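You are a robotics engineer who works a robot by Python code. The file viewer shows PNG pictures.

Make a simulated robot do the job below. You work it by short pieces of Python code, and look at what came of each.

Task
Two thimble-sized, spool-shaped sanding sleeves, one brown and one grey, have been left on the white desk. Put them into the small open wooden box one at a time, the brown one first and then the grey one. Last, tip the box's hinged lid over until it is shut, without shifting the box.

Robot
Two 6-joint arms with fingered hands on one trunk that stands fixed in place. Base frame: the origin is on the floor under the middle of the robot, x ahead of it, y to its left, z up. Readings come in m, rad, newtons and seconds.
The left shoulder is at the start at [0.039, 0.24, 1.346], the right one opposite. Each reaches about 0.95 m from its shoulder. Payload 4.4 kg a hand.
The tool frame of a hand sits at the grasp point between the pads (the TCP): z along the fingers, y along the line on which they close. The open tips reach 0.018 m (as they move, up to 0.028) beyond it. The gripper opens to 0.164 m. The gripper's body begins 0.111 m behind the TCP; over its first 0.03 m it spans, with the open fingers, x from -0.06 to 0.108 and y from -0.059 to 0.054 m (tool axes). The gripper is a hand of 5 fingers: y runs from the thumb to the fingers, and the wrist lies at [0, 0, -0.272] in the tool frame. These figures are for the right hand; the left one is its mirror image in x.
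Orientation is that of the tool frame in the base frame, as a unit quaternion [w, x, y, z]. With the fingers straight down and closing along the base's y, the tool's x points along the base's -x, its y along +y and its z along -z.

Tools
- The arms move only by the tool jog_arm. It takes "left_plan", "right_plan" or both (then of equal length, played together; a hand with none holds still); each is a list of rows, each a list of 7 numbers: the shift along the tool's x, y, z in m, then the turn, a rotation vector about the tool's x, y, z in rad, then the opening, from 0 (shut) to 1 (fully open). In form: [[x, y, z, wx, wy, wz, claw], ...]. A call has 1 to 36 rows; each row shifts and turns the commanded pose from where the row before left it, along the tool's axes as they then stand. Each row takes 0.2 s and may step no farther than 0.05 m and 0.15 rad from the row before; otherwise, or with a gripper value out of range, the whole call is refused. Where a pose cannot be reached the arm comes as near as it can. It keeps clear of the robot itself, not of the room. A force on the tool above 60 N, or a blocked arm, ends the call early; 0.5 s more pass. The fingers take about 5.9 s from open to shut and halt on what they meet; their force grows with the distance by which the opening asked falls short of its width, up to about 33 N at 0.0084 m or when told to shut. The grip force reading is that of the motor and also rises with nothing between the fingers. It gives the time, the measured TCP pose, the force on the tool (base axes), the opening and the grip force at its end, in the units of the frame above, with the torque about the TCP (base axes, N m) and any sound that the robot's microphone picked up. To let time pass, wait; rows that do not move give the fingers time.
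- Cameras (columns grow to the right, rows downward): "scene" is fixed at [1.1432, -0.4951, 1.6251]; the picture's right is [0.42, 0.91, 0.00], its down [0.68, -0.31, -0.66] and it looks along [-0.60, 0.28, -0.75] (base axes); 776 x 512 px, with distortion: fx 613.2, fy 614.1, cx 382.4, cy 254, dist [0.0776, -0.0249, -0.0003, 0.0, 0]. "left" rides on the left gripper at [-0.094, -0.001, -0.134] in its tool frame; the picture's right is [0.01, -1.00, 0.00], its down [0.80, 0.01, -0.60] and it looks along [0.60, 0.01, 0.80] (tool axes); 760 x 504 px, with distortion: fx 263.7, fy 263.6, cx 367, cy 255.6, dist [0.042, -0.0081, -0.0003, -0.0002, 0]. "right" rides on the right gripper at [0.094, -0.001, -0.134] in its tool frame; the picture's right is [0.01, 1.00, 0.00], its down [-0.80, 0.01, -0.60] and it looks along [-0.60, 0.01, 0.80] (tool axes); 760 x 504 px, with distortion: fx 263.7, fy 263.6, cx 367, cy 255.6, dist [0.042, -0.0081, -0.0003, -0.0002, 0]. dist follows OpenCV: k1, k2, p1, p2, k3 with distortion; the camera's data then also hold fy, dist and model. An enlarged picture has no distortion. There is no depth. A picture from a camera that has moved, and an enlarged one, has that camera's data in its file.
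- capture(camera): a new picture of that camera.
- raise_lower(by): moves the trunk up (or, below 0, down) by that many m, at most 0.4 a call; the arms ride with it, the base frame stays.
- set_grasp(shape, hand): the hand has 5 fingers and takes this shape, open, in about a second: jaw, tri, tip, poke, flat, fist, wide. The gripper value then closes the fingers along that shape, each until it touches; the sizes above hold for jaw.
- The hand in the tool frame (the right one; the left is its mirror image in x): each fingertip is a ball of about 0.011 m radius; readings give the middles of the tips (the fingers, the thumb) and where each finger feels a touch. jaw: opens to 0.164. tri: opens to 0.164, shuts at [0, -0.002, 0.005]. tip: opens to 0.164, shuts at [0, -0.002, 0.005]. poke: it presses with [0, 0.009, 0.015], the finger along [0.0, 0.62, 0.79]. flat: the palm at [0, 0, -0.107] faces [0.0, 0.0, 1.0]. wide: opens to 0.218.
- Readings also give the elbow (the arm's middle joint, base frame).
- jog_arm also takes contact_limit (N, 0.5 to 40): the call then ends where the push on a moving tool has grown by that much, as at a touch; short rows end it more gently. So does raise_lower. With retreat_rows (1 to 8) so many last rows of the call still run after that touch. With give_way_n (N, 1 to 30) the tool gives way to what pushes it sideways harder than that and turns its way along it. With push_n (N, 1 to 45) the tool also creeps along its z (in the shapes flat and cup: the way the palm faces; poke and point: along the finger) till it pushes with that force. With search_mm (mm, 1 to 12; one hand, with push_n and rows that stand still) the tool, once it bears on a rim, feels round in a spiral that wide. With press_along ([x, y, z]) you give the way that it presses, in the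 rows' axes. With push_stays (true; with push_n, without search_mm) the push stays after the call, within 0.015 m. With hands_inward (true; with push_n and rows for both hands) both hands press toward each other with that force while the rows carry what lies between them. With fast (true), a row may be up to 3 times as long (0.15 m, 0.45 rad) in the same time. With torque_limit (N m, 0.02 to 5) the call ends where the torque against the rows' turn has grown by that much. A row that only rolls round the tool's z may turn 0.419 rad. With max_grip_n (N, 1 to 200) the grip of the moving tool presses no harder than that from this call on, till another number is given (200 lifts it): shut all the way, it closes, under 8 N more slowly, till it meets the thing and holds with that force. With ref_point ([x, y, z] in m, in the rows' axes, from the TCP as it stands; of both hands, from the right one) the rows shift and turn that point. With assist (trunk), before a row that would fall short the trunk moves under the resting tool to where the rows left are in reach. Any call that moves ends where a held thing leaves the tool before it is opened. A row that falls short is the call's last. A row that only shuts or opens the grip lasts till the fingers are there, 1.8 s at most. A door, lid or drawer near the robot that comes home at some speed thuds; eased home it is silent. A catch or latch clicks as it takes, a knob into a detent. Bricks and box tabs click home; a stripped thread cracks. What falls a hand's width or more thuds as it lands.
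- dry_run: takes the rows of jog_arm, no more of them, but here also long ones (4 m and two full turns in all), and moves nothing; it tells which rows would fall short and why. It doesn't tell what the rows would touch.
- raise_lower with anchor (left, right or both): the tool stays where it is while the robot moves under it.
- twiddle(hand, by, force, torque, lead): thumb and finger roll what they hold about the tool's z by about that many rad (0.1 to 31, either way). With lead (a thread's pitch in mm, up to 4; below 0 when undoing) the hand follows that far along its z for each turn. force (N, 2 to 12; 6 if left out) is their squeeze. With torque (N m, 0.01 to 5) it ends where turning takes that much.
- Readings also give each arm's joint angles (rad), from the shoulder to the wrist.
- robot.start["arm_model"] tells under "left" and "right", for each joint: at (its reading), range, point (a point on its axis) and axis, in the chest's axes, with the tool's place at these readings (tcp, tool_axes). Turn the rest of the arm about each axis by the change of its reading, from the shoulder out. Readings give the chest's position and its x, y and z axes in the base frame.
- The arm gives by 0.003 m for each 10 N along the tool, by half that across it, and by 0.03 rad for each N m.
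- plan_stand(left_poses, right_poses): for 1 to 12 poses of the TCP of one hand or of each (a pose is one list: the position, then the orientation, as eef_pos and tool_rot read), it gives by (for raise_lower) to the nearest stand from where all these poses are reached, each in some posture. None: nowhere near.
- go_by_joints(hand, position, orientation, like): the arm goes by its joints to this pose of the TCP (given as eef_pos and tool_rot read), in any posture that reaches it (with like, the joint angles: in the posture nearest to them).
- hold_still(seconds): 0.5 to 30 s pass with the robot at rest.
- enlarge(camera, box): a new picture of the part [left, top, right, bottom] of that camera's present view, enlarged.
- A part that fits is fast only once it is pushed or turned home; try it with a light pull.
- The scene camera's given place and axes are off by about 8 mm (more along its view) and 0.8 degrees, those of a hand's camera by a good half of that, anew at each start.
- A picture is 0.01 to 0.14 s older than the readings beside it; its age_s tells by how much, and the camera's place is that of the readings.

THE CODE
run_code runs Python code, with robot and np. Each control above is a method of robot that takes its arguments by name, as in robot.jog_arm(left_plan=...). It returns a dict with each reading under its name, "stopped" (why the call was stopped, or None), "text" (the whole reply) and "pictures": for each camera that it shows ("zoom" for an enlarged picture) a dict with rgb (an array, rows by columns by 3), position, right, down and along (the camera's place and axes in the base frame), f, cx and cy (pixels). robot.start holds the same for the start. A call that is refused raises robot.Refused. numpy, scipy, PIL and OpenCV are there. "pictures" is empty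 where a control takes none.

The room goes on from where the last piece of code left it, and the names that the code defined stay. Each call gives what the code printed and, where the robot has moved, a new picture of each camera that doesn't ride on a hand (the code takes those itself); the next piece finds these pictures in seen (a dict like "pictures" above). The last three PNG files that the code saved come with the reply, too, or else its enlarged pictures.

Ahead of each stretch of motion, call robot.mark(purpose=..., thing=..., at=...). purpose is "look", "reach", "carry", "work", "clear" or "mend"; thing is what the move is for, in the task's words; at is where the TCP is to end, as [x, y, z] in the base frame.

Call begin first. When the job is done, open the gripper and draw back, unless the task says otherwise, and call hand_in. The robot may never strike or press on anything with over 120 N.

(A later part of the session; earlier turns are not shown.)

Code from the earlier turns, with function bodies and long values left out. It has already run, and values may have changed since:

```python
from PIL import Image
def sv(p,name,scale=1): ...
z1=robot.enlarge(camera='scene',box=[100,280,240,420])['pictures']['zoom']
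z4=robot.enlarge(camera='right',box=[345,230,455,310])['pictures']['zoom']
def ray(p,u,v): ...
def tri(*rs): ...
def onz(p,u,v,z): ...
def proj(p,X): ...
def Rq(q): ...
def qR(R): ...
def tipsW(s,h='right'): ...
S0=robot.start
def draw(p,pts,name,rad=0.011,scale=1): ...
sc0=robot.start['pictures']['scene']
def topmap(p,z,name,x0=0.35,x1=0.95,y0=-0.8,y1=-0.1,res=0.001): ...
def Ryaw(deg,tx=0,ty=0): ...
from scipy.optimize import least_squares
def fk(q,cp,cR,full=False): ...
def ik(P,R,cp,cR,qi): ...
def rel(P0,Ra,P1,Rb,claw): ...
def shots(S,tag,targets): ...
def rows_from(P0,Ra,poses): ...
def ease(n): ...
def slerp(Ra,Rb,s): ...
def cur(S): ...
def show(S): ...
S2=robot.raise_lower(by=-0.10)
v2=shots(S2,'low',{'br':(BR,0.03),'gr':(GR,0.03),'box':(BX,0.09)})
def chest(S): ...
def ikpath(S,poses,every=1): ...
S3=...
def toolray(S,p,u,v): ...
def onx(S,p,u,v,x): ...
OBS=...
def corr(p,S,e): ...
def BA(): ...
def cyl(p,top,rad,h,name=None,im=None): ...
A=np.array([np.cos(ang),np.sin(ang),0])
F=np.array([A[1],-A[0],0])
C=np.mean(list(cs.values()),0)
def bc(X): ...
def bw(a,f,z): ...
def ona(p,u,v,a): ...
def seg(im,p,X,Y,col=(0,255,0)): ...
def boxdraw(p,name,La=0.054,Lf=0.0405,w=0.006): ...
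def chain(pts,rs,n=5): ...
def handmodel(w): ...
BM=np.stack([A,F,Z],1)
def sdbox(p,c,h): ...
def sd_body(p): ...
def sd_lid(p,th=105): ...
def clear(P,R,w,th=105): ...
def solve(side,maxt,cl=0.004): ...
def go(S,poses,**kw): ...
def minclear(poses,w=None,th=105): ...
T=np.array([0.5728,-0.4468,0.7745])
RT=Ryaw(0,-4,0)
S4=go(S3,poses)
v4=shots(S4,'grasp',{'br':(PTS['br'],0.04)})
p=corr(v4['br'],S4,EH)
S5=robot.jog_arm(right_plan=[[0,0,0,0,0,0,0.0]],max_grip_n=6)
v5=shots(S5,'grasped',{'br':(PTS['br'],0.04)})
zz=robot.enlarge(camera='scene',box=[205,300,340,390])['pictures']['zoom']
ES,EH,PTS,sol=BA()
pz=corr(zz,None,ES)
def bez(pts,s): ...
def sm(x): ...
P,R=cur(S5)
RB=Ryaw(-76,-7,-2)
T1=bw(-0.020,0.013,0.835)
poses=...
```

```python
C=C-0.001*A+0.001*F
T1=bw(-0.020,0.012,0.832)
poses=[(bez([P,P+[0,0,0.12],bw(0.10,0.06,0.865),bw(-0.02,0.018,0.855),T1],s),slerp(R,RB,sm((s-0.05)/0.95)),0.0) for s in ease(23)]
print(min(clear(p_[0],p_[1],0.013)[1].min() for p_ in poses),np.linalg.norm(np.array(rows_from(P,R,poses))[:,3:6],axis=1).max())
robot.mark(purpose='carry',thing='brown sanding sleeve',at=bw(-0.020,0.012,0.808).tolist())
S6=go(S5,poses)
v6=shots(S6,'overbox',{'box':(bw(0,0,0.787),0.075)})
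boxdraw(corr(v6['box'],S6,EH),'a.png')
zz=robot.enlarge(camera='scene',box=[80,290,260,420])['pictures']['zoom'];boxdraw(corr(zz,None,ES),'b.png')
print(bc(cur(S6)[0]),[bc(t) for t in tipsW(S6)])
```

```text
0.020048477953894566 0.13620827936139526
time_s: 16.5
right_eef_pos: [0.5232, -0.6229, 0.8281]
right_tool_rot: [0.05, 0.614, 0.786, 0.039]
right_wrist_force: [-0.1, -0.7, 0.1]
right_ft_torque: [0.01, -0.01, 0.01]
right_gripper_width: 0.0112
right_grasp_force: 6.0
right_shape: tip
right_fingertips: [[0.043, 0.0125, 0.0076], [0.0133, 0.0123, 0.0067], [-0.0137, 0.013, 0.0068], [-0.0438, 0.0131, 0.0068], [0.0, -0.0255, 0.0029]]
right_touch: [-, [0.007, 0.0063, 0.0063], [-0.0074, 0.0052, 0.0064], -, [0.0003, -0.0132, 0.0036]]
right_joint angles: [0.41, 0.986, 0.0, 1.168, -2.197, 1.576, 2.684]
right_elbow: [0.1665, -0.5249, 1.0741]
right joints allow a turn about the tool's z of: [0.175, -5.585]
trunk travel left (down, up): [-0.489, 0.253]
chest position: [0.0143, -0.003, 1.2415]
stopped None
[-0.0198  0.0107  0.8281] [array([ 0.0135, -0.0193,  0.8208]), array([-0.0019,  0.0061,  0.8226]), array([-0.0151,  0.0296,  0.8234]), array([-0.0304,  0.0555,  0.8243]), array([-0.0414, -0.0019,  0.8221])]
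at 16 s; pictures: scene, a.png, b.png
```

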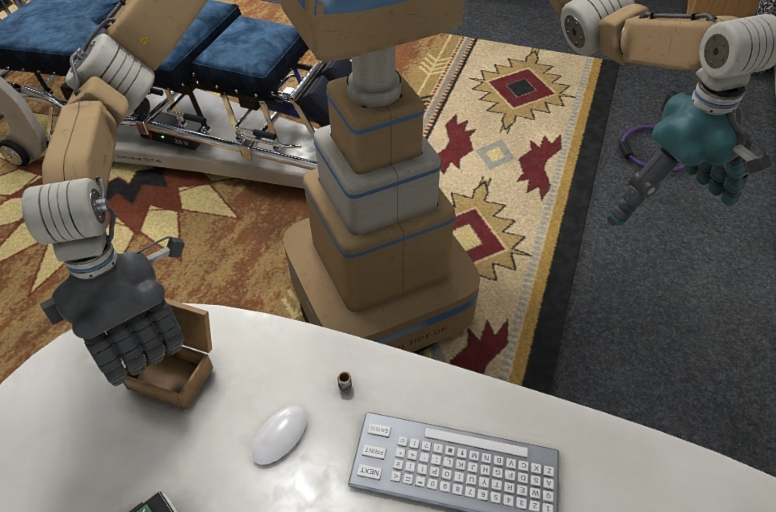

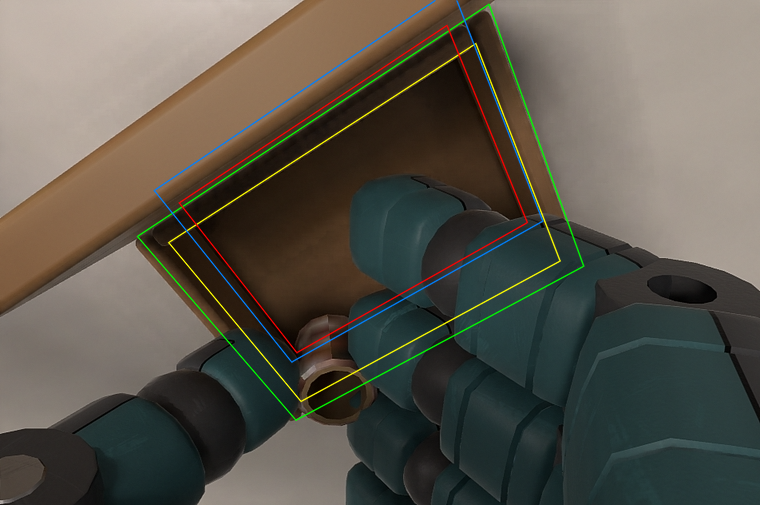

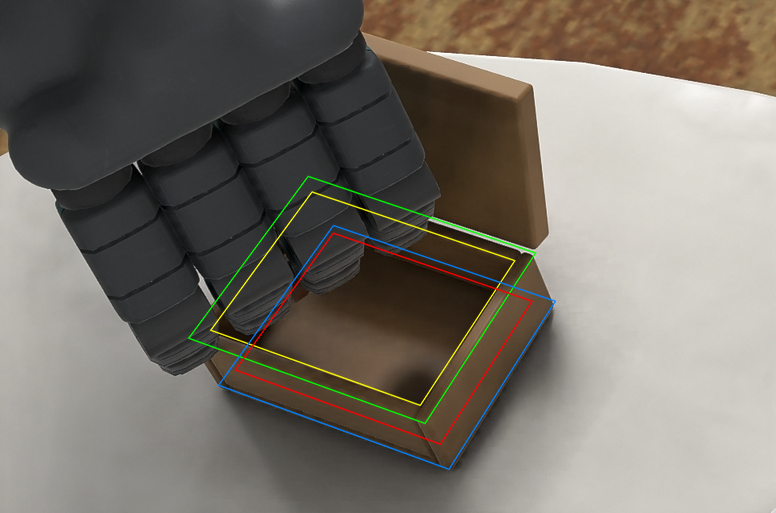

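```python
import re,ast
def cmd_off(S):
    t=robot.dry_run(right_plan=[[0,0,0,0,0,0,0.1]])['text']
    tp=np.array(ast.literal_eval(re.search(r'\[\[.*\]\]',t).group(0)));return (tp-tipsW(S)).mean(0)
off=cmd_off(S6);print('cmd-meas',off)
P,R=cur(S6);T=bw(-0.020,0.008,0.8055)
T[2]-=min(off[2],0.002)
poses=[(P+(T-P)*s,R,0.0) for s in ease(5)]
S7=go(S6,poses)
print(bc(cur(S7)[0]),[bc(t) for t in tipsW(S7)])
v7=shots(S7,'atbox',{'box':(bw(0,0,0.787),0.075)})
boxdraw(corr(v7['box'],S7,EH),'a.png')
if S7['stopped'] is None and abs(bc(cur(S7)[0])-[-0.02,0.008,0.8055]).max()<0.005:
    S8=robot.jog_arm(right_plan=[[0,0,0,0,0,0,0.17]]);show(S8)
    v8=shots(S8,'rel',{'box':(bw(0,0,0.787),0.075)})
    boxdraw(corr(v8['box'],S8,EH),'b.png')
zz=robot.enlarge(camera='scene',box=[80,290,260,420])['pictures']['zoom'];_=boxdraw(corr(zz,None,ES),'c.png')
```

```text
cmd-meas [0.0005 0.0007 0.0008]
time_s: 17.9
right_eef_pos: [0.5218, -0.6201, 0.8079]
right_tool_rot: [0.054, 0.617, 0.784, 0.039]
right_wrist_force: [0.9, 1.7, 5.3]
right_ft_torque: [-0.02, 0.17, 0.0]
right_gripper_width: 0.0111
right_grasp_force: 6.3
right_shape: tip
right_fingertips: [[0.043, 0.0125, 0.0076], [0.0133, 0.0123, 0.0067], [-0.0137, 0.013, 0.0068], [-0.0438, 0.0131, 0.0068], [0.0006, -0.0243, 0.0038]]
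right_touch: [-, [0.0072, 0.006, 0.0062], [-0.0073, 0.0064, 0.0061], -, [-0.0031, -0.0204, 0.0081]]
right_joint angles: [0.391, 0.956, 0.0, 1.157, -2.22, 1.536, 2.683]
right_elbow: [0.1645, -0.5217, 1.0649]
right joints allow a turn about the tool's z of: [0.349, -5.585]
trunk travel left (down, up): [-0.489, 0.253]
chest position: [0.0137, -0.0029, 1.2428]
stopped None
[-0.0188  0.0077  0.8079] [array([ 0.0147, -0.022 ,  0.8004]), array([-0.0009,  0.0033,  0.8023]), array([-0.0142,  0.0267,  0.8033]), array([-0.0297,  0.0525,  0.8044]), array([-0.0389, -0.0048,  0.801 ])]
time_s: 20.2
right_eef_pos: [0.5229, -0.6183, 0.8074]
right_tool_rot: [0.052, 0.617, 0.784, 0.038]
right_wrist_force: [1.9, 1.0, 0.9]
right_mean force: [0.75, 0.41, 1.11]
right_ft_torque: [-0.01, 0.02, 0.01]
right_gripper_width: 0.0348
right_grasp_force: 0.0
right_shape: tip
right_fingertips: [[0.0423, 0.0253, 0.0068], [0.015, 0.026, 0.007], [-0.0138, 0.0257, 0.0068], [-0.0436, 0.0253, 0.0069], [-0.0004, -0.0357, 0.0035]]
right_touch: [-, -, -, -, [-0.01, -0.0451, 0.0131]]
right_joint angles: [0.393, 0.956, 0.0, 1.161, -2.22, 1.541, 2.688]
right_elbow: [0.1653, -0.5206, 1.0647]
right joints allow a turn about the tool's z of: [0.349, -5.585]
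trunk travel left (down, up): [-0.489, 0.253]
chest position: [0.0155, -0.0039, 1.242]
stopped None
at 21 s; pictures: scene, a.png, b.png, c.png
```

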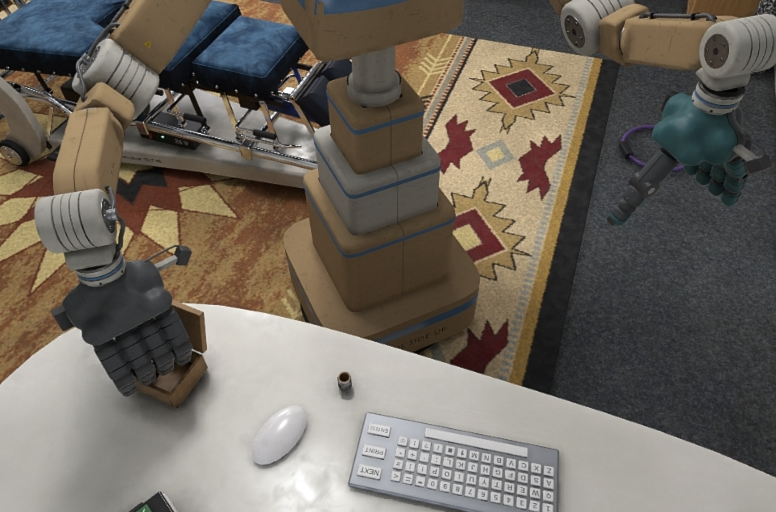

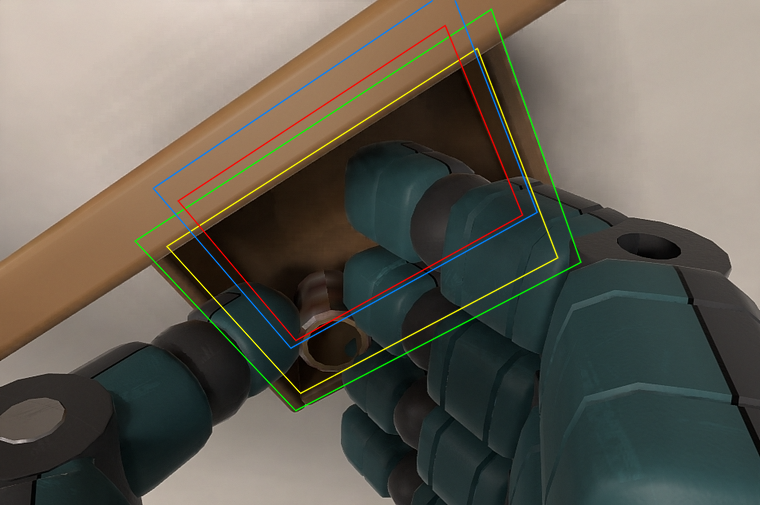

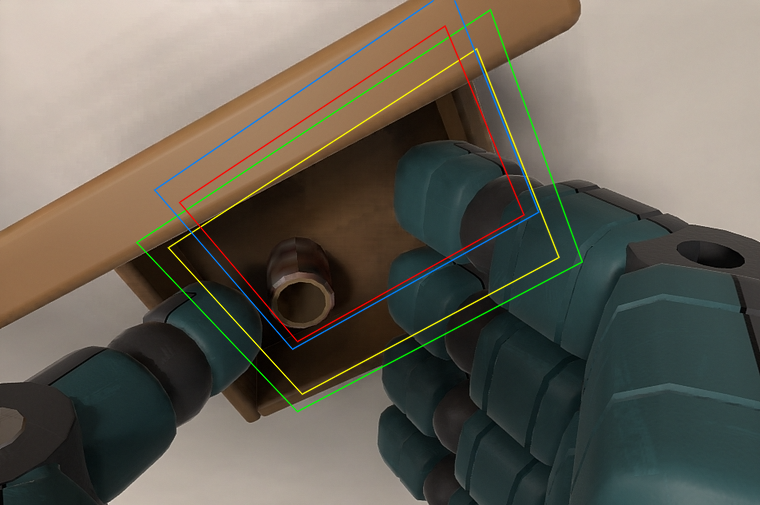

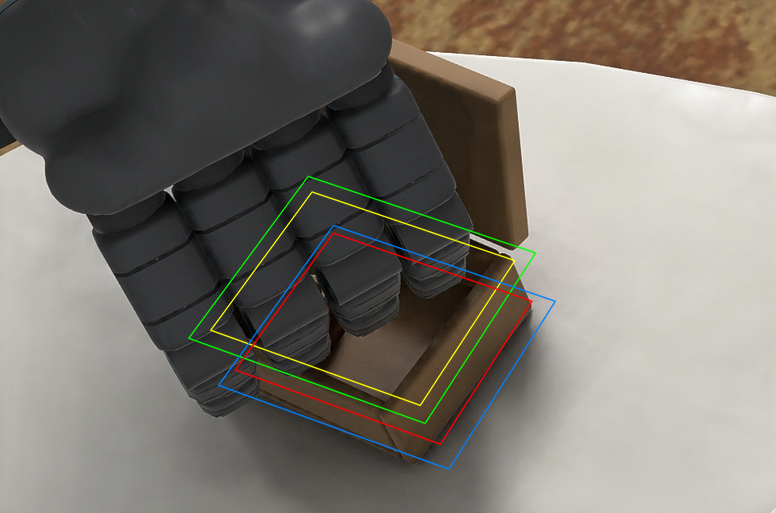

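```python
C0=C.copy();A0=A.copy();F0=F.copy()
zs=robot.enlarge(camera='scene',box=[100,280,240,420])['pictures']['zoom'];sv(zs,'a.png');sv(z1,'b.png');sv(v8['box'],'c.png')
P,R=cur(S8);print('touch',bc(P+R@[-0.01,-0.0451,0.0131]))
```

```text
touch [-0.0592 -0.006   0.7892]
at 21 s; pictures: a.png, b.png, c.png
```

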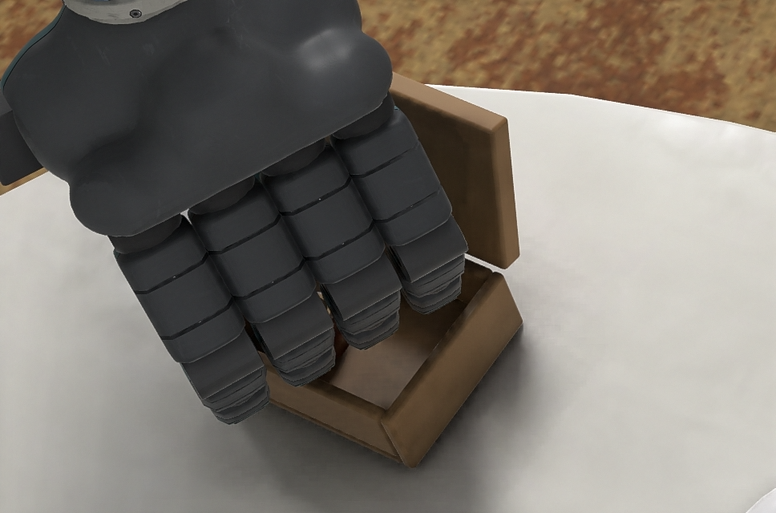

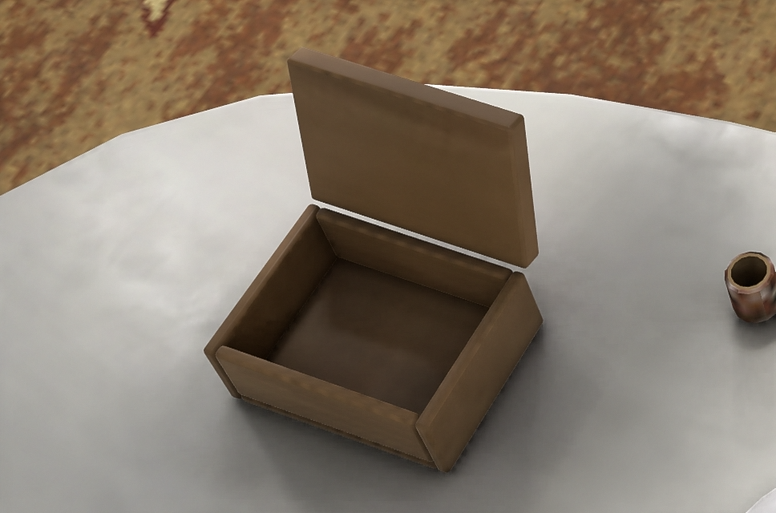

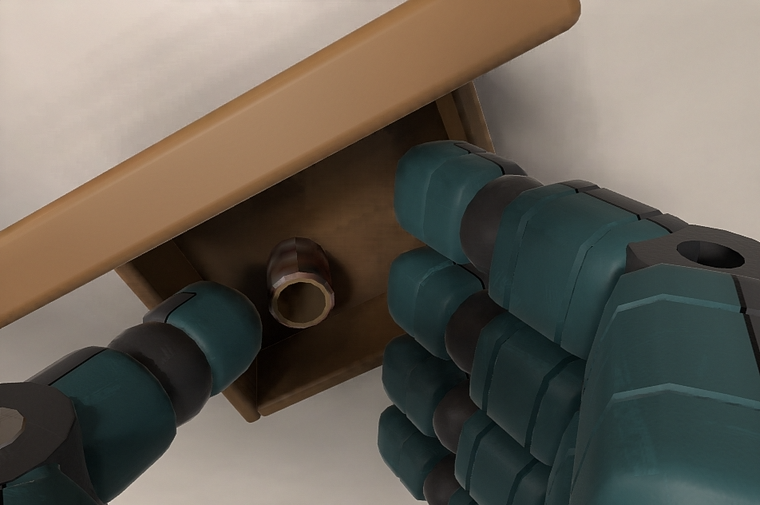

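```python
pz1=corr(z1,None,ES)
REF={'fpb':((445,472),0.749),'bpb':((542,322),0.749),'fpt':((417,423),0.786),'bpt':((516,272),0.786),'lpi':((511,127),0.864),'lpo':((523,115),0.861),'fmt':((205,350),0.786),'bmt':((314,204),0.786),'lmi':((289,60),0.864),'fmb':((236,397),0.749)}
def boxshift(now):
    a=np.array([bc(onz(pz1,*REF[k][0],REF[k][1]))[:2] for k in now]);b=np.array([bc(onz(pz1,*now[k],REF[k][1]))[:2] for k in now])
    def f(x):
        c,s=np.cos(x[2]),np.sin(x[2]);return (a@np.array([[c,s],[-s,c]])+x[:2]-b).ravel()
    s=least_squares(f,[0,0,0]);print((b-a).round(4),'shift a,f',s.x[:2],'turn a->f deg',np.degrees(s.x[2]),'res',np.abs(s.fun).max());return s.x
sh=boxshift({'fpb':(411,467),'bpb':(522,324),'fpt':(381,418),'bpt':(495,272),'lpi':(494,130),'lpo':(507,118)})
p8=corr(v8['box'],S8,EH)
print('sleeve top',bc(onz(p8,302,303,0.779)),'corner',bc(onz(p8,251,423,0.786)))
```

```text
[[-0.0149  0.003 ]
 [-0.0079  0.0039]
 [-0.0153  0.0031]
 [-0.0086  0.0031]
 [-0.0058  0.0037]
 [-0.0055  0.0036]] shift a,f [-0.0114 -0.0013] turn a->f deg 5.082602801265298 res 0.00045030664193699416
sleeve top [-0.0296  0.0075  0.779 ] corner [-0.0711  0.0363  0.786 ]
at 21 s; pictures: none, as the robot has not moved
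```

```python
def handmodel(w):
    d=(w-0.053)/2;o=[]
    for x in(0.0433,0.0137,-0.0137,-0.0433):
        o+=chain([[x,0.0365+d,0.0068],[x,0.051+d*0.9,-0.015],[x,0.063+0.55*d,-0.055],[x,0.047,-0.11]],[0.015,0.014,0.015,0.015])
    d=-d
    o+=chain([[0,-0.043+d,0.003],[0,-0.054+0.9*d,-0.011],[0,-0.071+0.5*d,-0.052],[0,-0.045,-0.105]],[0.017,0.015,0.017,0.016])
    return np.array(o)
def clear(P,R,w,th=105,sh=(0,0,0)):
    H=handmodel(w);p=(P+H[:,:3]@R.T-C)@BM
    c,s=np.cos(sh[2]),np.sin(sh[2]);p[:,:2]=(p[:,:2]-np.array(sh[:2]))@np.array([[c,-s],[s,c]]);p[:,2]-=0.001
    return (sd_body(p)-H[:,3]),(sd_lid(p,th)-H[:,3])
P,R=cur(S8);print(cmd_off(S8))
RM=Ryaw(-76,-27,-3);TH=np.array([0,-0.040,0.003])
dv=np.array([0.0112,0.0061,0]);fin=np.array([-0.067,-0.002,0.780])
Ts=bw(*(fin-1.9*dv))-RM@TH
poses=[(bez([P,P+[0,0,0.035],Ts+[0,0,0.04],Ts+[0,0,0.03],Ts],s),slerp(R,RM,sm((s-0.1)/0.7)),0.17 if s<0.15 else 0.30) for s in ease(14)]
for p_ in poses: print(bc(p_[0]),bc(p_[0]+p_[1]@TH),[round(c.min(),3) for c in clear(p_[0],p_[1],max(0.035,p_[2]*0.164),sh=sh)])
b,l=clear(bw(*fin)-RM@TH,RM,0.05);print('end fingers',b[:60].min(),l.min())
ikpath(S8,poses,3);print(robot.dry_run(right_plan=rows_from(P,R,poses))['text'])
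```

```text
[-0.0014 -0.0021 -0.0017]
[-0.0169  0.0072  0.8094] [-0.0507 -0.0129  0.8015] [np.float64(0.003), np.float64(0.011)]
[-0.0175  0.0072  0.8145] [-0.0513 -0.0129  0.8066] [np.float64(0.006), np.float64(0.013)]
[-0.0198  0.0069  0.821 ] [-0.0536 -0.0131  0.8131] [np.float64(0.011), np.float64(0.014)]
[-0.0242  0.0065  0.8273] [-0.0579 -0.0135  0.8187] [np.float64(0.014), np.float64(0.019)]
[-0.0307  0.0059  0.8321] [-0.064  -0.0138  0.8216] [np.float64(0.016), np.float64(0.021)]
[-0.0382  0.0052  0.8344] [-0.0709 -0.014   0.8214] [np.float64(0.017), np.float64(0.022)]
[-0.0454  0.0045  0.8341] [-0.0773 -0.0139  0.8182] [np.float64(0.016), np.float64(0.022)]
[-0.0513  0.004   0.8313] [-0.0821 -0.0137  0.8128] [np.float64(0.014), np.float64(0.022)]
[-0.0552  0.0036  0.8265] [-0.0853 -0.0135  0.8062] [np.float64(0.011), np.float64(0.021)]
[-0.0573  0.0034  0.8202] [-0.0872 -0.0135  0.7994] [np.float64(0.009), np.float64(0.019)]
[-0.0582  0.0033  0.8134] [-0.088  -0.0136  0.7926] [np.float64(0.008), np.float64(0.018)]
[-0.0584  0.0033  0.8071] [-0.0883 -0.0136  0.7863] [np.float64(0.008), np.float64(0.016)]
[-0.0584  0.0033  0.8025] [-0.0883 -0.0136  0.7817] [np.float64(0.008), np.float64(0.015)]
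[-0.0585  0.0033  0.8008] [-0.0883 -0.0136  0.78  ] [np.float64(0.008), np.float64(0.014)]
end fingers 0.00867876330729148 0.024533551025728483
1 [ 0.523 -0.618  0.809] [ 0.4   0.96  0.    1.15 -2.22  1.55  2.68] 0.0
4 [ 0.517 -0.623  0.827] [ 0.37  1.01  0.    1.2  -2.16  1.55  2.71] 0.0
7 [ 0.501 -0.636  0.834] [ 0.13  1.16  0.    1.35 -1.9   1.26  2.73] 0.0
10 [ 0.491 -0.644  0.82 ] [-0.02  1.2   0.    1.39 -1.76  1.02  2.66] 0.0
13 [ 0.491 -0.645  0.803] [-0.01  1.16  0.    1.36 -1.78  1.01  2.63] 0.0
14 [ 0.491 -0.645  0.801] [-0.01  1.16  0.    1.35 -1.79  1.01  2.63] 0.0
every row is in reach
right fingertips at the last pose, as now bent (base frame): [[0.504, -0.599, 0.803], [0.511, -0.627, 0.804], [0.518, -0.655, 0.805], [0.524, -0.683, 0.807], [0.46, -0.655, 0.781]]
at 21 s; pictures: scene
```

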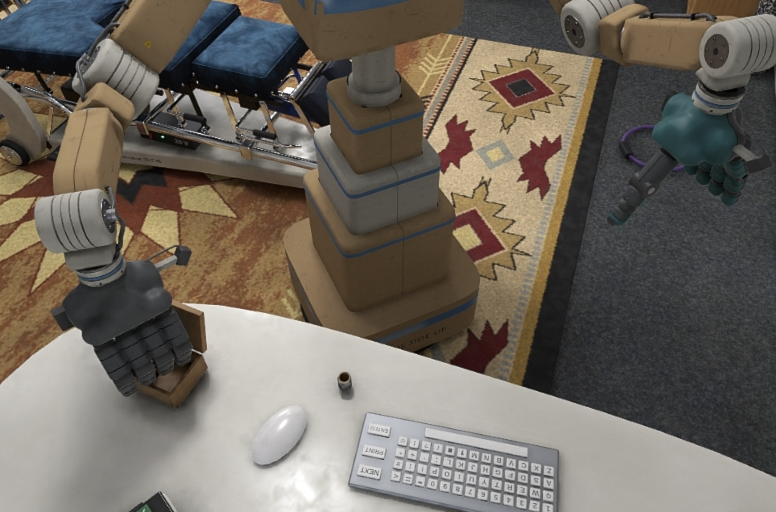

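```python
def go(S,poses,off=np.zeros(3),**kw):
    P,R=cur(S);rows=rows_from(P+off,R,poses)
    d=robot.dry_run(right_plan=rows)
    if 'every row is in reach' not in d['text']:
        print(d['text']);raise RuntimeError('not in reach')
    S=robot.jog_arm(right_plan=rows,**kw);show(S);return S
robot.mark(purpose='mend',thing='wooden box',at=(bw(*fin)-RM@TH).tolist())
S9=go(S8,poses,off=cmd_off(S8))
print([bc(t) for t in tipsW(S9)],cmd_off(S9))
v9=shots(S9,'mend0',{'box':(bw(-0.015,0,0.787),0.075)})
boxdraw(corr(v9['box'],S9,EH),'a.png')
zs=robot.enlarge(camera='scene',box=[100,280,240,420])['pictures']['zoom'];sv(zs,'b.png')
```

```text
time_s: 24.0
right_eef_pos: [0.4902, -0.6459, 0.8016]
right_tool_rot: [0.162, 0.598, 0.767, 0.169]
right_wrist_force: [0.1, 0.4, 0.0]
right_ft_torque: [0.0, 0.01, -0.02]
right_gripper_width: 0.0481
right_grasp_force: 0.1
right_shape: tip
right_fingertips: [[0.0425, 0.0359, 0.0068], [0.0139, 0.0358, 0.0071], [-0.0138, 0.0353, 0.007], [-0.0429, 0.0363, 0.0075], [0.0004, -0.0388, 0.003]]
right_joint angles: [-0.007, 1.155, 0.0, 1.349, -1.787, 1.009, 2.627]
right_elbow: [0.0495, -0.5654, 1.0946]
right joints allow a turn about the tool's z of: [0.349, -5.585]
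trunk travel left (down, up): [-0.489, 0.253]
chest position: [0.013, -0.0032, 1.2415]
stopped None
[array([-0.0072, -0.0147,  0.8098]), array([-0.022 ,  0.0098,  0.8108]), array([-0.0367,  0.0332,  0.812 ]), array([-0.0508,  0.0587,  0.8133]), array([-0.0882, -0.0128,  0.7813])] [-0.      0.0007 -0.0007]
at 24 s; pictures: scene, a.png, b.png
```

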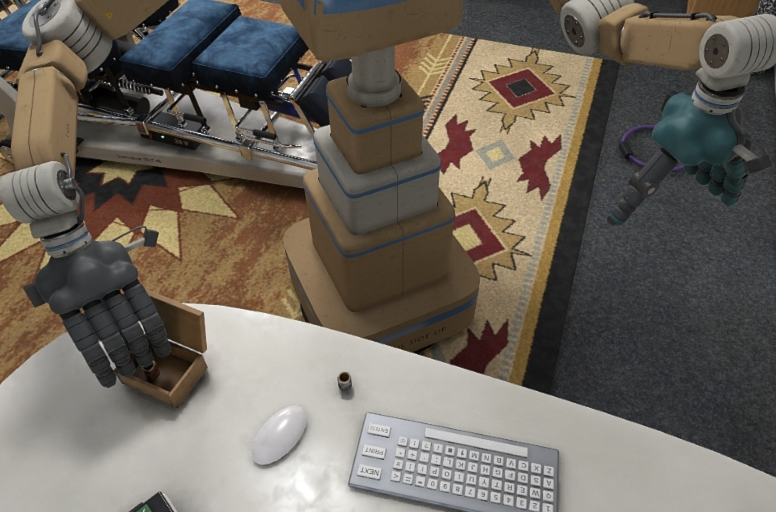

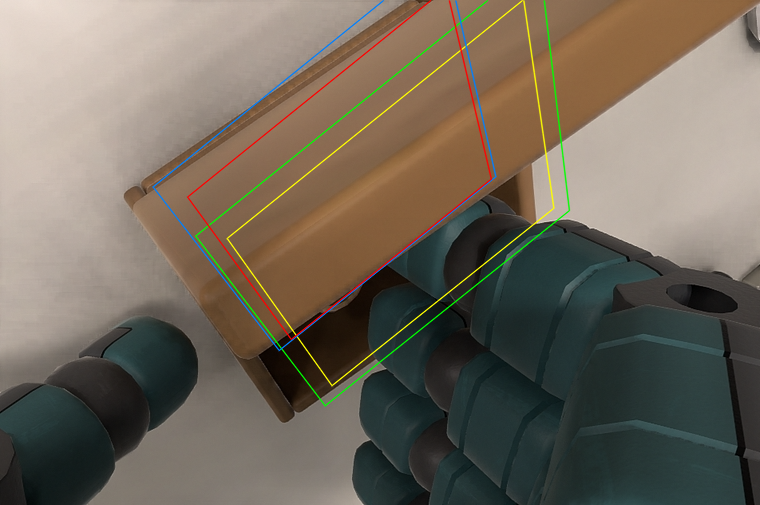

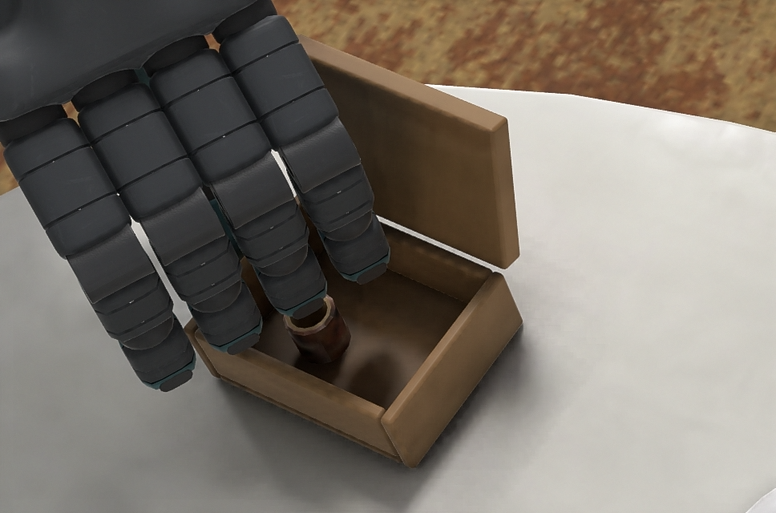

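```python
P,R=cur(S9);th=np.array(S9['right_fingertips'][4])
T=bw(*(fin-0.3*dv+[0,0,-0.001]))-R@th
S10=go(S9,[(P+(T-P)*s,R,0.30) for s in ease(7)])
print([bc(t) for t in tipsW(S10)],cmd_off(S10))
v10=shots(S10,'mend1',{'box':(bw(-0.015,0,0.787),0.075)})
boxdraw(corr(v10['box'],S10,EH),'a.png')
zs=robot.enlarge(camera='scene',box=[100,280,240,420])['pictures']['zoom'];sv(zs,'b.png')
Image.fromarray((zs['rgb']/2+z1['rgb']/2).astype('uint8')).save('c.png')
```

```text
time_s: 25.6
right_eef_pos: [0.5095, -0.6405, 0.7984]
right_tool_rot: [0.164, 0.597, 0.767, 0.169]
right_wrist_force: [0.0, -0.7, -0.6]
right_ft_torque: [-0.01, 0.01, -0.01]
right_gripper_width: 0.0485
right_grasp_force: 0.0
right_shape: tip
right_fingertips: [[0.0425, 0.0359, 0.0068], [0.0139, 0.0358, 0.0071], [-0.0138, 0.0353, 0.007], [-0.0429, 0.0363, 0.0075], [0.0004, -0.0388, 0.003]]
right_touch: [-, -, -, -, [0.0078, -0.0282, 0.0089]]
right_joint angles: [0.056, 1.11, 0.0, 1.314, -1.841, 1.04, 2.623]
right_elbow: [0.0672, -0.5595, 1.0829]
right joints allow a turn about the tool's z of: [0.349, -5.585]
trunk travel left (down, up): [-0.489, 0.253]
chest position: [0.0133, -0.0032, 1.2415]
stopped None
[array([ 0.0103, -0.0051,  0.8066]), array([-0.0044,  0.0194,  0.8077]), array([-0.0191,  0.0429,  0.8089]), array([-0.0332,  0.0683,  0.8104]), array([-0.0707, -0.003 ,  0.7781])] [-0.0001  0.0013  0.0003]
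at 26 s; pictures: scene, a.png, b.png, c.png
```

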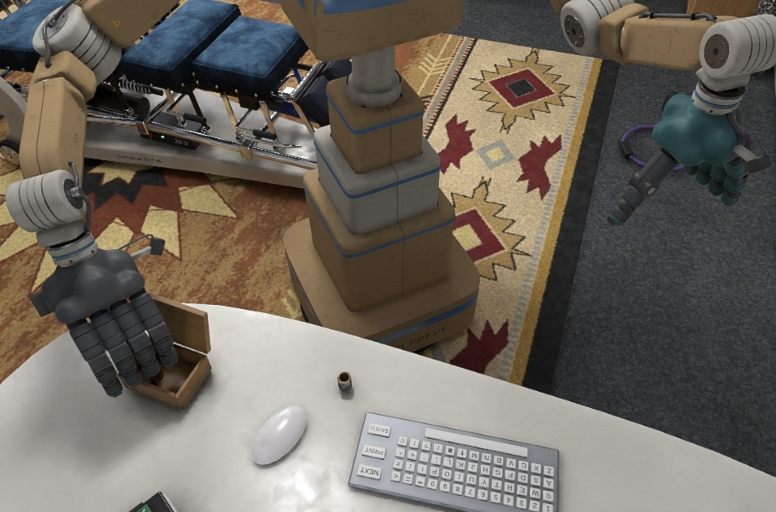

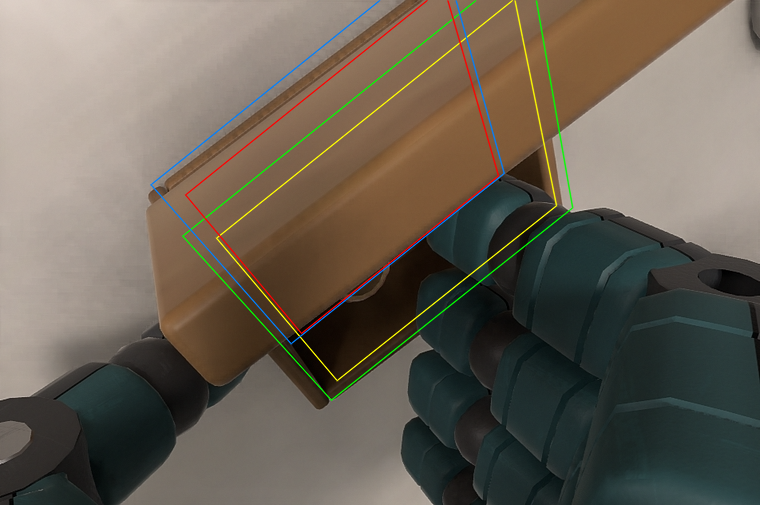

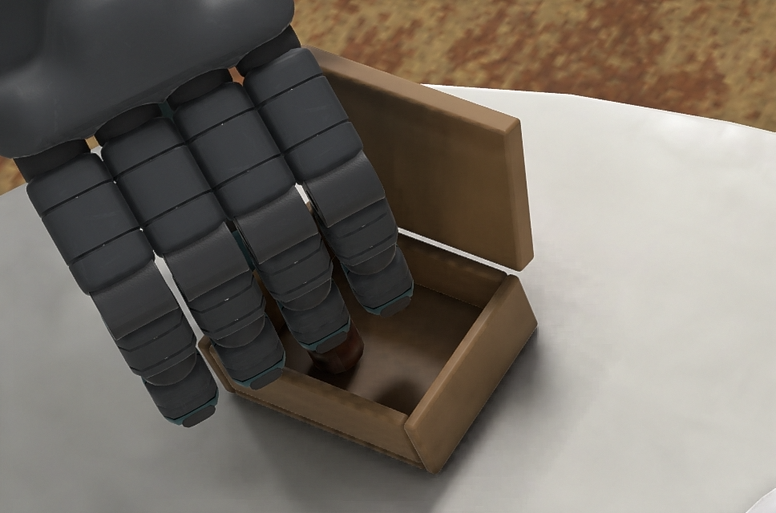

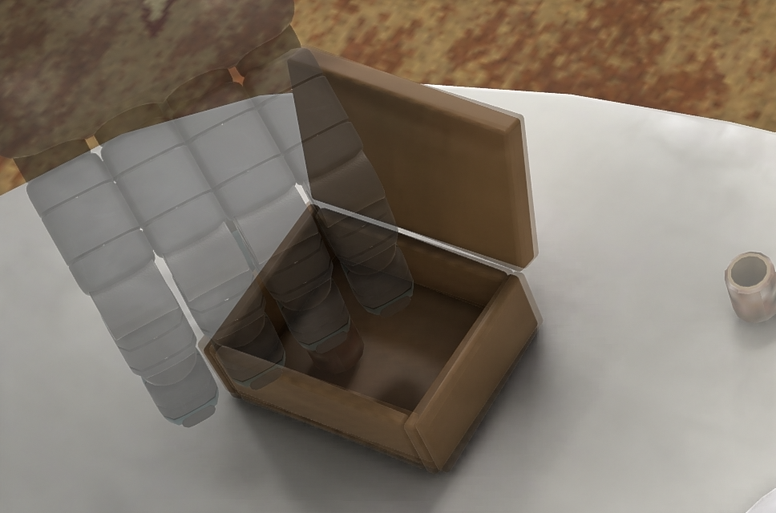

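```python
sh=boxshift({'fpb':(435,473),'bpb':(537,326),'fpt':(405,425),'bpt':(510,276),'lpi':(507,131),'lpo':(520,118)})
kb=tri(ray(corr(z4,S0,EH),522,450),ray(corr(v2['gr'],S2,EH),358,315),ray(corr(sc0,None,ES),367,412.5));print('kb',kb)
RG_=Ryaw(-76,-4,0);G=PTS['gr']
print('kb in tool',RG_.T@(kb[0]-G))
pg=corr(v2['gr'],S2,EH)
for uv in[(127,243),(120,220),(95,203),(110,280)]: print('mouse',[RG_.T@(onz(pg,*uv,z)-G) for z in(0.755,0.767)])
P,R=cur(S10)
TG=np.array([G[0],G[1],0.7745])+RG_@[0,0.002,0]
TGh=TG+[0,0,0.045]
poses=[(bez([P,P+[0,0,0.07]-0.022*A,bw(0.0,0.03,0.85),bw(0.12,0.03,0.85),TG+[0,0,0.09],TGh],s),slerp(R,RG_,sm((s-0.08)/0.6)),0.30 if s<0.3 else 0.24) for s in ease(20)]
for p_ in poses: print(bc(p_[0]),[round(c.min(),3) for c in clear(p_[0],p_[1],0.0485,sh=sh)])
ikpath(S10,poses+[(TG,RG_,0)],3);print(robot.dry_run(right_plan=rows_from(P,R,poses+[(TG,RG_,0)]))['text'])
```

```text
[[-0.0037  0.0019]
 [-0.001   0.0025]
 [-0.0042  0.0025]
 [-0.0014  0.0027]
 [-0.0005  0.0023]
 [-0.0004  0.0018]] shift a,f [-0.0026  0.0005] turn a->f deg 1.9051341538218982 res 0.0005569163110956121
kb (array([ 0.7242, -0.3437,  0.7523]), [0.0014, 0.0002, 0.0013])
kb in tool [-0.0037  0.0582  0.027 ]
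mouse [array([-0.0742, -0.0008,  0.0201]), array([-0.0724, -0.0148,  0.0071])]
mouse [array([-0.0744, -0.0127,  0.0193]), array([-0.0726, -0.0262,  0.0063])]
mouse [array([-0.0807, -0.0227,  0.0186]), array([-0.0788, -0.0358,  0.0056])]
mouse [array([-0.0831,  0.0167,  0.0213]), array([-0.0811,  0.0021,  0.0083])]
[-0.0427  0.0136  0.8009] [np.float64(-0.0), np.float64(0.022)]
[-0.0443  0.0137  0.8075] [np.float64(0.001), np.float64(0.024)]
[-0.0455  0.0141  0.8166] [np.float64(0.004), np.float64(0.027)]
[-0.0444  0.015   0.8264] [np.float64(0.008), np.float64(0.03)]
[-0.0393  0.0162  0.8353] [np.float64(0.013), np.float64(0.031)]
[-0.0286  0.0175  0.8423] [np.float64(0.018), np.float64(0.031)]
[-0.0115  0.018   0.8473] [np.float64(0.026), np.float64(0.028)]
[0.0123 0.017  0.8504] [np.float64(0.039), np.float64(0.022)]
[0.0423 0.0133 0.852 ] [np.float64(0.042), np.float64(0.022)]
[0.0771 0.0064 0.8526] [np.float64(0.038), np.float64(0.018)]
[ 0.1146 -0.0041  0.8525] [np.float64(0.047), np.float64(0.01)]
[ 0.1523 -0.0175  0.8517] [np.float64(0.07), np.float64(0.029)]
[ 0.1874 -0.0325  0.85  ] [np.float64(0.072), np.float64(0.06)]
[ 0.2176 -0.0474  0.8471] [np.float64(0.069), np.float64(0.089)]
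[ 0.241  -0.0604  0.8429] [np.float64(0.065), np.float64(0.113)]
[ 0.257  -0.0701  0.8374] [np.float64(0.06), np.float64(0.13)]
[ 0.2663 -0.0761  0.8313] [np.float64(0.053), np.float64(0.14)]
[ 0.2703 -0.0788  0.8255] [np.float64(0.048), np.float64(0.144)]
[ 0.2714 -0.0796  0.8212] [np.float64(0.043), np.float64(0.145)]
[ 0.2714 -0.0797  0.8196] [np.float64(0.042), np.float64(0.145)]
1 [ 0.509 -0.641  0.801] [ 0.06  1.12  0.    1.32 -1.84  1.05  2.62] 0.0
4 [ 0.509 -0.643  0.826] [ 0.05  1.17  0.    1.35 -1.8   1.06  2.66] 0.0
7 [ 0.534 -0.622  0.847] [ 0.23  1.11  0.    1.32 -1.95  1.3   2.72] 0.0
10 [ 0.589 -0.552  0.853] [ 0.58  0.85  0.    1.14 -2.33  1.66  2.76] 0.0
13 [ 0.64  -0.447  0.85 ] [ 0.78  0.61  0.    1.03 -2.58  1.77  2.82] 0.0
16 [ 0.664 -0.371  0.837] [ 0.83  0.46  0.    1.   -2.7   1.76  2.9 ] 0.0
19 [ 0.667 -0.354  0.821] [ 0.83  0.42  0.    0.97 -2.73  1.73  2.9 ] 0.0
21 [ 0.667 -0.354  0.775] [ 0.82  0.39  0.    0.87 -2.76  1.61  2.88] 0.0
every row is in reach
right fingertips at the last pose, as now bent (base frame): [[0.693, -0.302, 0.771], [0.7, -0.331, 0.771], [0.706, -0.358, 0.771], [0.713, -0.386, 0.771], [0.63, -0.362, 0.77]]
at 26 s; pictures: scene
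```

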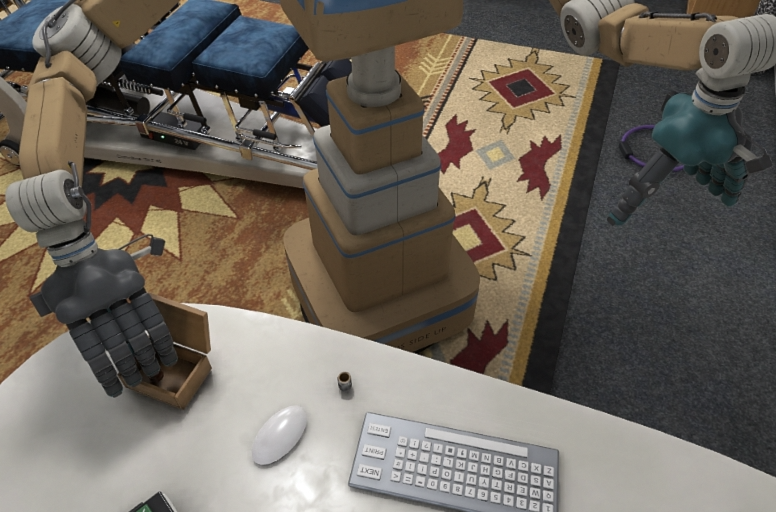

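```python
RG_=Ryaw(-66,-4,0)
TG=np.array([G[0],G[1],0.7745])+RG_@[0,0.002,0];TGh=TG+[0,0,0.04]
poses=[(bez([P,P+[0,0,0.065]-0.032*A,bw(0.0,0.03,0.855),bw(0.13,0.065,0.85),TG+[0,0,0.085],TGh],s),slerp(R,RG_,sm((s-0.08)/0.8)),0.30 if s<0.3 else 0.235) for s in ease(20)]
print([round(clear(p_[0],p_[1],0.0485,sh=sh)[0].min(),3) for p_ in poses[:8]],min(clear(p_[0],p_[1],0.0485,sh=sh)[1].min() for p_ in poses))
robot.mark(purpose='reach',thing='grey sanding sleeve',at=TG.tolist())
S11=go(S10,poses,off=np.array([0,0.001,0]))
print(cmd_off(S11),TGh)
v11=shots(S11,'hovergr',{'gr':(G,0.05)})
p=corr(v11['gr'],S11,EH);cyl(p,G,0.0107,0.026,'a.png')
zs=robot.enlarge(camera='scene',box=[100,280,240,420])['pictures']['zoom'];sv(zs,'b.png')
sv(v11['full'],'c.png')
```

```text
[np.float64(0.0), np.float64(0.003), np.float64(0.006), np.float64(0.01), np.float64(0.013), np.float64(0.017), np.float64(0.023), np.float64(0.036)] 0.02216650587731768
time_s: 30.0
right_eef_pos: [0.6663, -0.353, 0.8147]
right_tool_rot: [0.018, 0.544, 0.839, 0.03]
right_wrist_force: [-0.3, 1.1, -0.9]
right_ft_torque: [-0.02, 0.03, -0.02]
right_gripper_width: 0.0405
right_grasp_force: 0.1
right_shape: tip
right_fingertips: [[0.0432, 0.0316, 0.0053], [0.0132, 0.0309, 0.0057], [-0.0144, 0.0317, 0.0056], [-0.0431, 0.0304, 0.0063], [-0.0002, -0.0335, 0.0027]]
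right_joint angles: [0.824, 0.429, 0.0, 0.974, -2.712, 1.717, 2.728]
right_elbow: [0.3173, -0.3477, 1.0428]
right joints allow a turn about the tool's z of: [0.175, -5.585]
trunk travel left (down, up): [-0.489, 0.253]
chest position: [0.0155, -0.0005, 1.2418]
stopped None
[ 0.0009 -0.0005  0.0007] [ 0.667  -0.3537  0.8146]
at 30 s; pictures: scene, a.png, b.png, c.png
```

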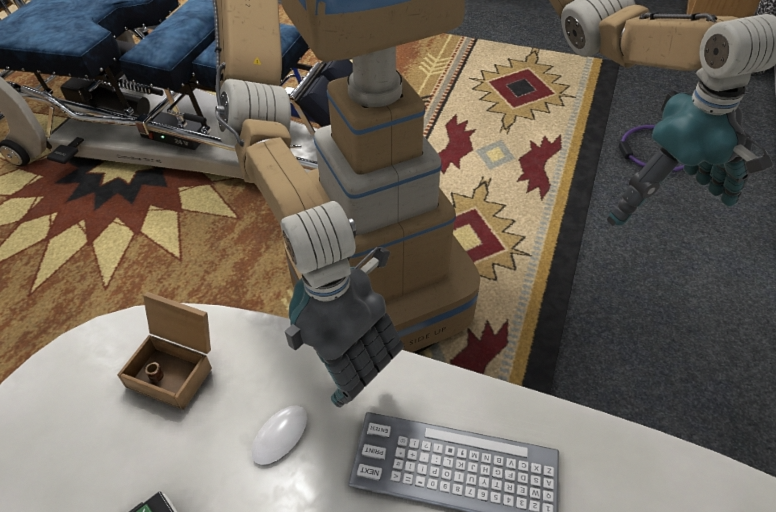

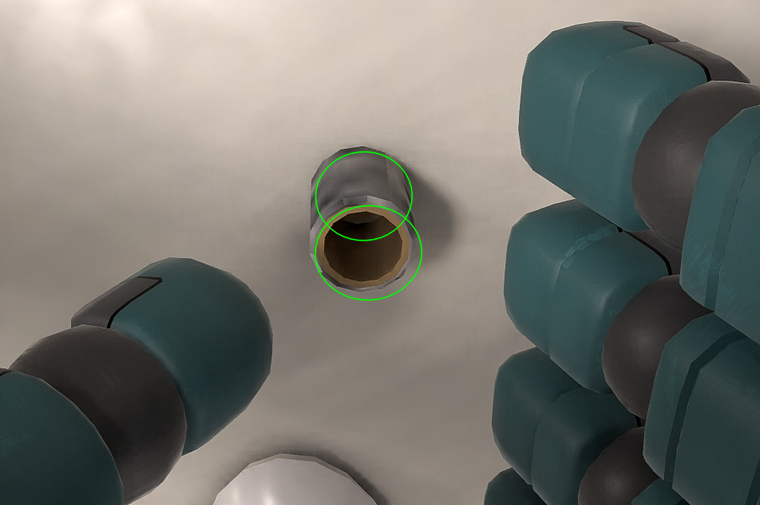

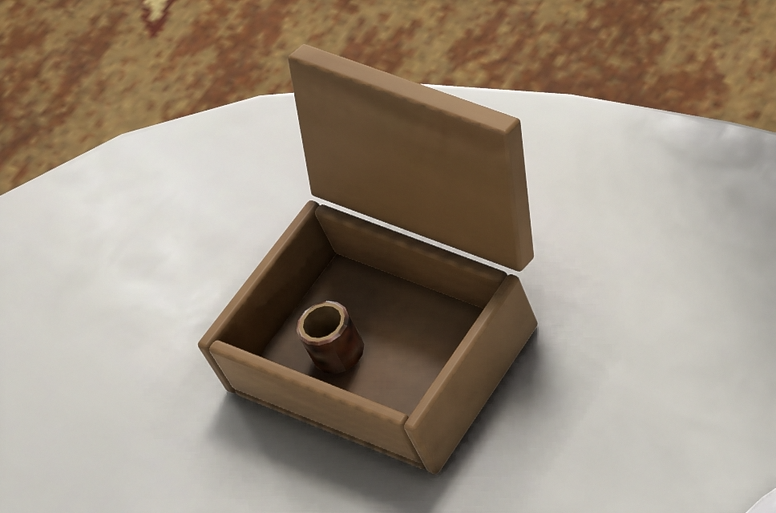

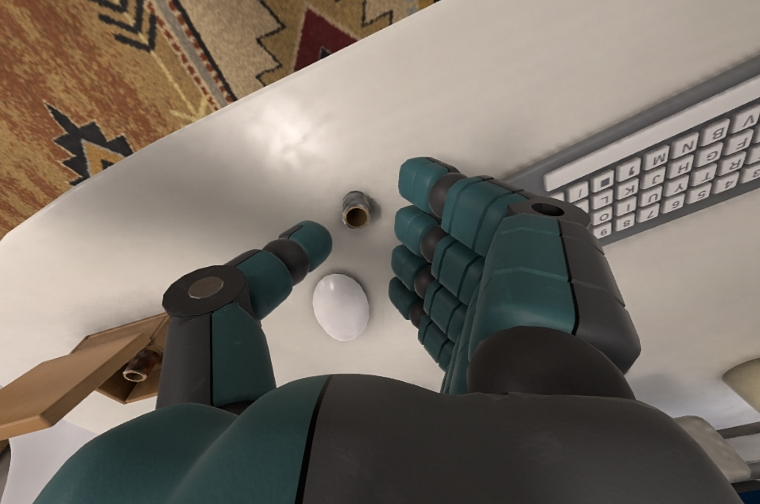

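```python
G2=onz(p,363.5,247,0.775);print(G2,G)
Gm=0.3*G+0.7*G2
TG=np.array([Gm[0],Gm[1],0.7752])+RG_@[0,0.0015,0]
P,R=cur(S11);off=cmd_off(S11)
S12=go(S11,[(P+off+(TG-P-off)*s,R,0.235) for s in ease(5)],off=off)
v12=shots(S12,'atgr',{'gr':(G,0.05)});sv(v12['gr'],'a.png')
if S12['stopped'] is None and 'right_touch' not in S12 and np.linalg.norm(cur(S12)[0]-TG)<0.004:
    S13=robot.jog_arm(right_plan=[[0,0,0,0,0,0,0.0]],max_grip_n=6);show(S13)
    v13=shots(S13,'gr held',{'gr':(G,0.05)});sv(v13['gr'],'b.png')
print('brown in box',bc(onz(pz1,322.5,321,0.779)))
```

```text
[ 0.6637 -0.3535  0.775 ] [ 0.6652 -0.3545  0.7751]
time_s: 31.3
right_eef_pos: [0.6654, -0.3544, 0.774]
right_tool_rot: [0.018, 0.544, 0.839, 0.029]
right_wrist_force: [-0.8, 0.0, -0.8]
right_ft_torque: [-0.03, -0.02, -0.04]
right_gripper_width: 0.0405
right_grasp_force: 0.1
right_shape: tip
right_fingertips: [[0.0432, 0.0316, 0.0053], [0.0132, 0.0309, 0.0057], [-0.0144, 0.0317, 0.0056], [-0.0431, 0.0304, 0.0063], [-0.0004, -0.0333, 0.003]]
right_joint angles: [0.81, 0.405, 0.0, 0.885, -2.735, 1.618, 2.7]
right_elbow: [0.3135, -0.3387, 1.0385]
right joints allow a turn about the tool's z of: [0.175, -5.585]
trunk travel left (down, up): [-0.489, 0.253]
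chest position: [0.0155, -0.0005, 1.2417]
stopped None
time_s: 34.2
right_eef_pos: [0.6659, -0.3529, 0.7748]
right_tool_rot: [0.018, 0.544, 0.838, 0.03]
right_wrist_force: [0.9, 0.1, 0.2]
right_mean force: [0.22, 0.12, 0.33]
right_ft_torque: [0.02, 0.02, -0.01]
right_gripper_width: 0.0126
right_grasp_force: 5.9
right_shape: tip
right_fingertips: [[0.0427, 0.0119, 0.0055], [0.014, 0.0122, 0.0057], [-0.0144, 0.0121, 0.0061], [-0.043, 0.0117, 0.0065], [-0.0002, -0.0253, 0.0033]]
right_touch: [-, [0.0075, 0.0055, 0.0062], [-0.0069, 0.0058, 0.0061], -, [0.0, -0.0124, 0.0037]]
right_joint angles: [0.81, 0.405, 0.0, 0.888, -2.733, 1.618, 2.7]
right_elbow: [0.3135, -0.3387, 1.0385]
right joints allow a turn about the tool's z of: [0.175, -5.585]
trunk travel left (down, up): [-0.489, 0.253]
chest position: [0.0154, -0.0005, 1.2417]
stopped None
brown in box [-0.0197  0.0076  0.779 ]
at 34 s; pictures: scene, a.png, b.png
```

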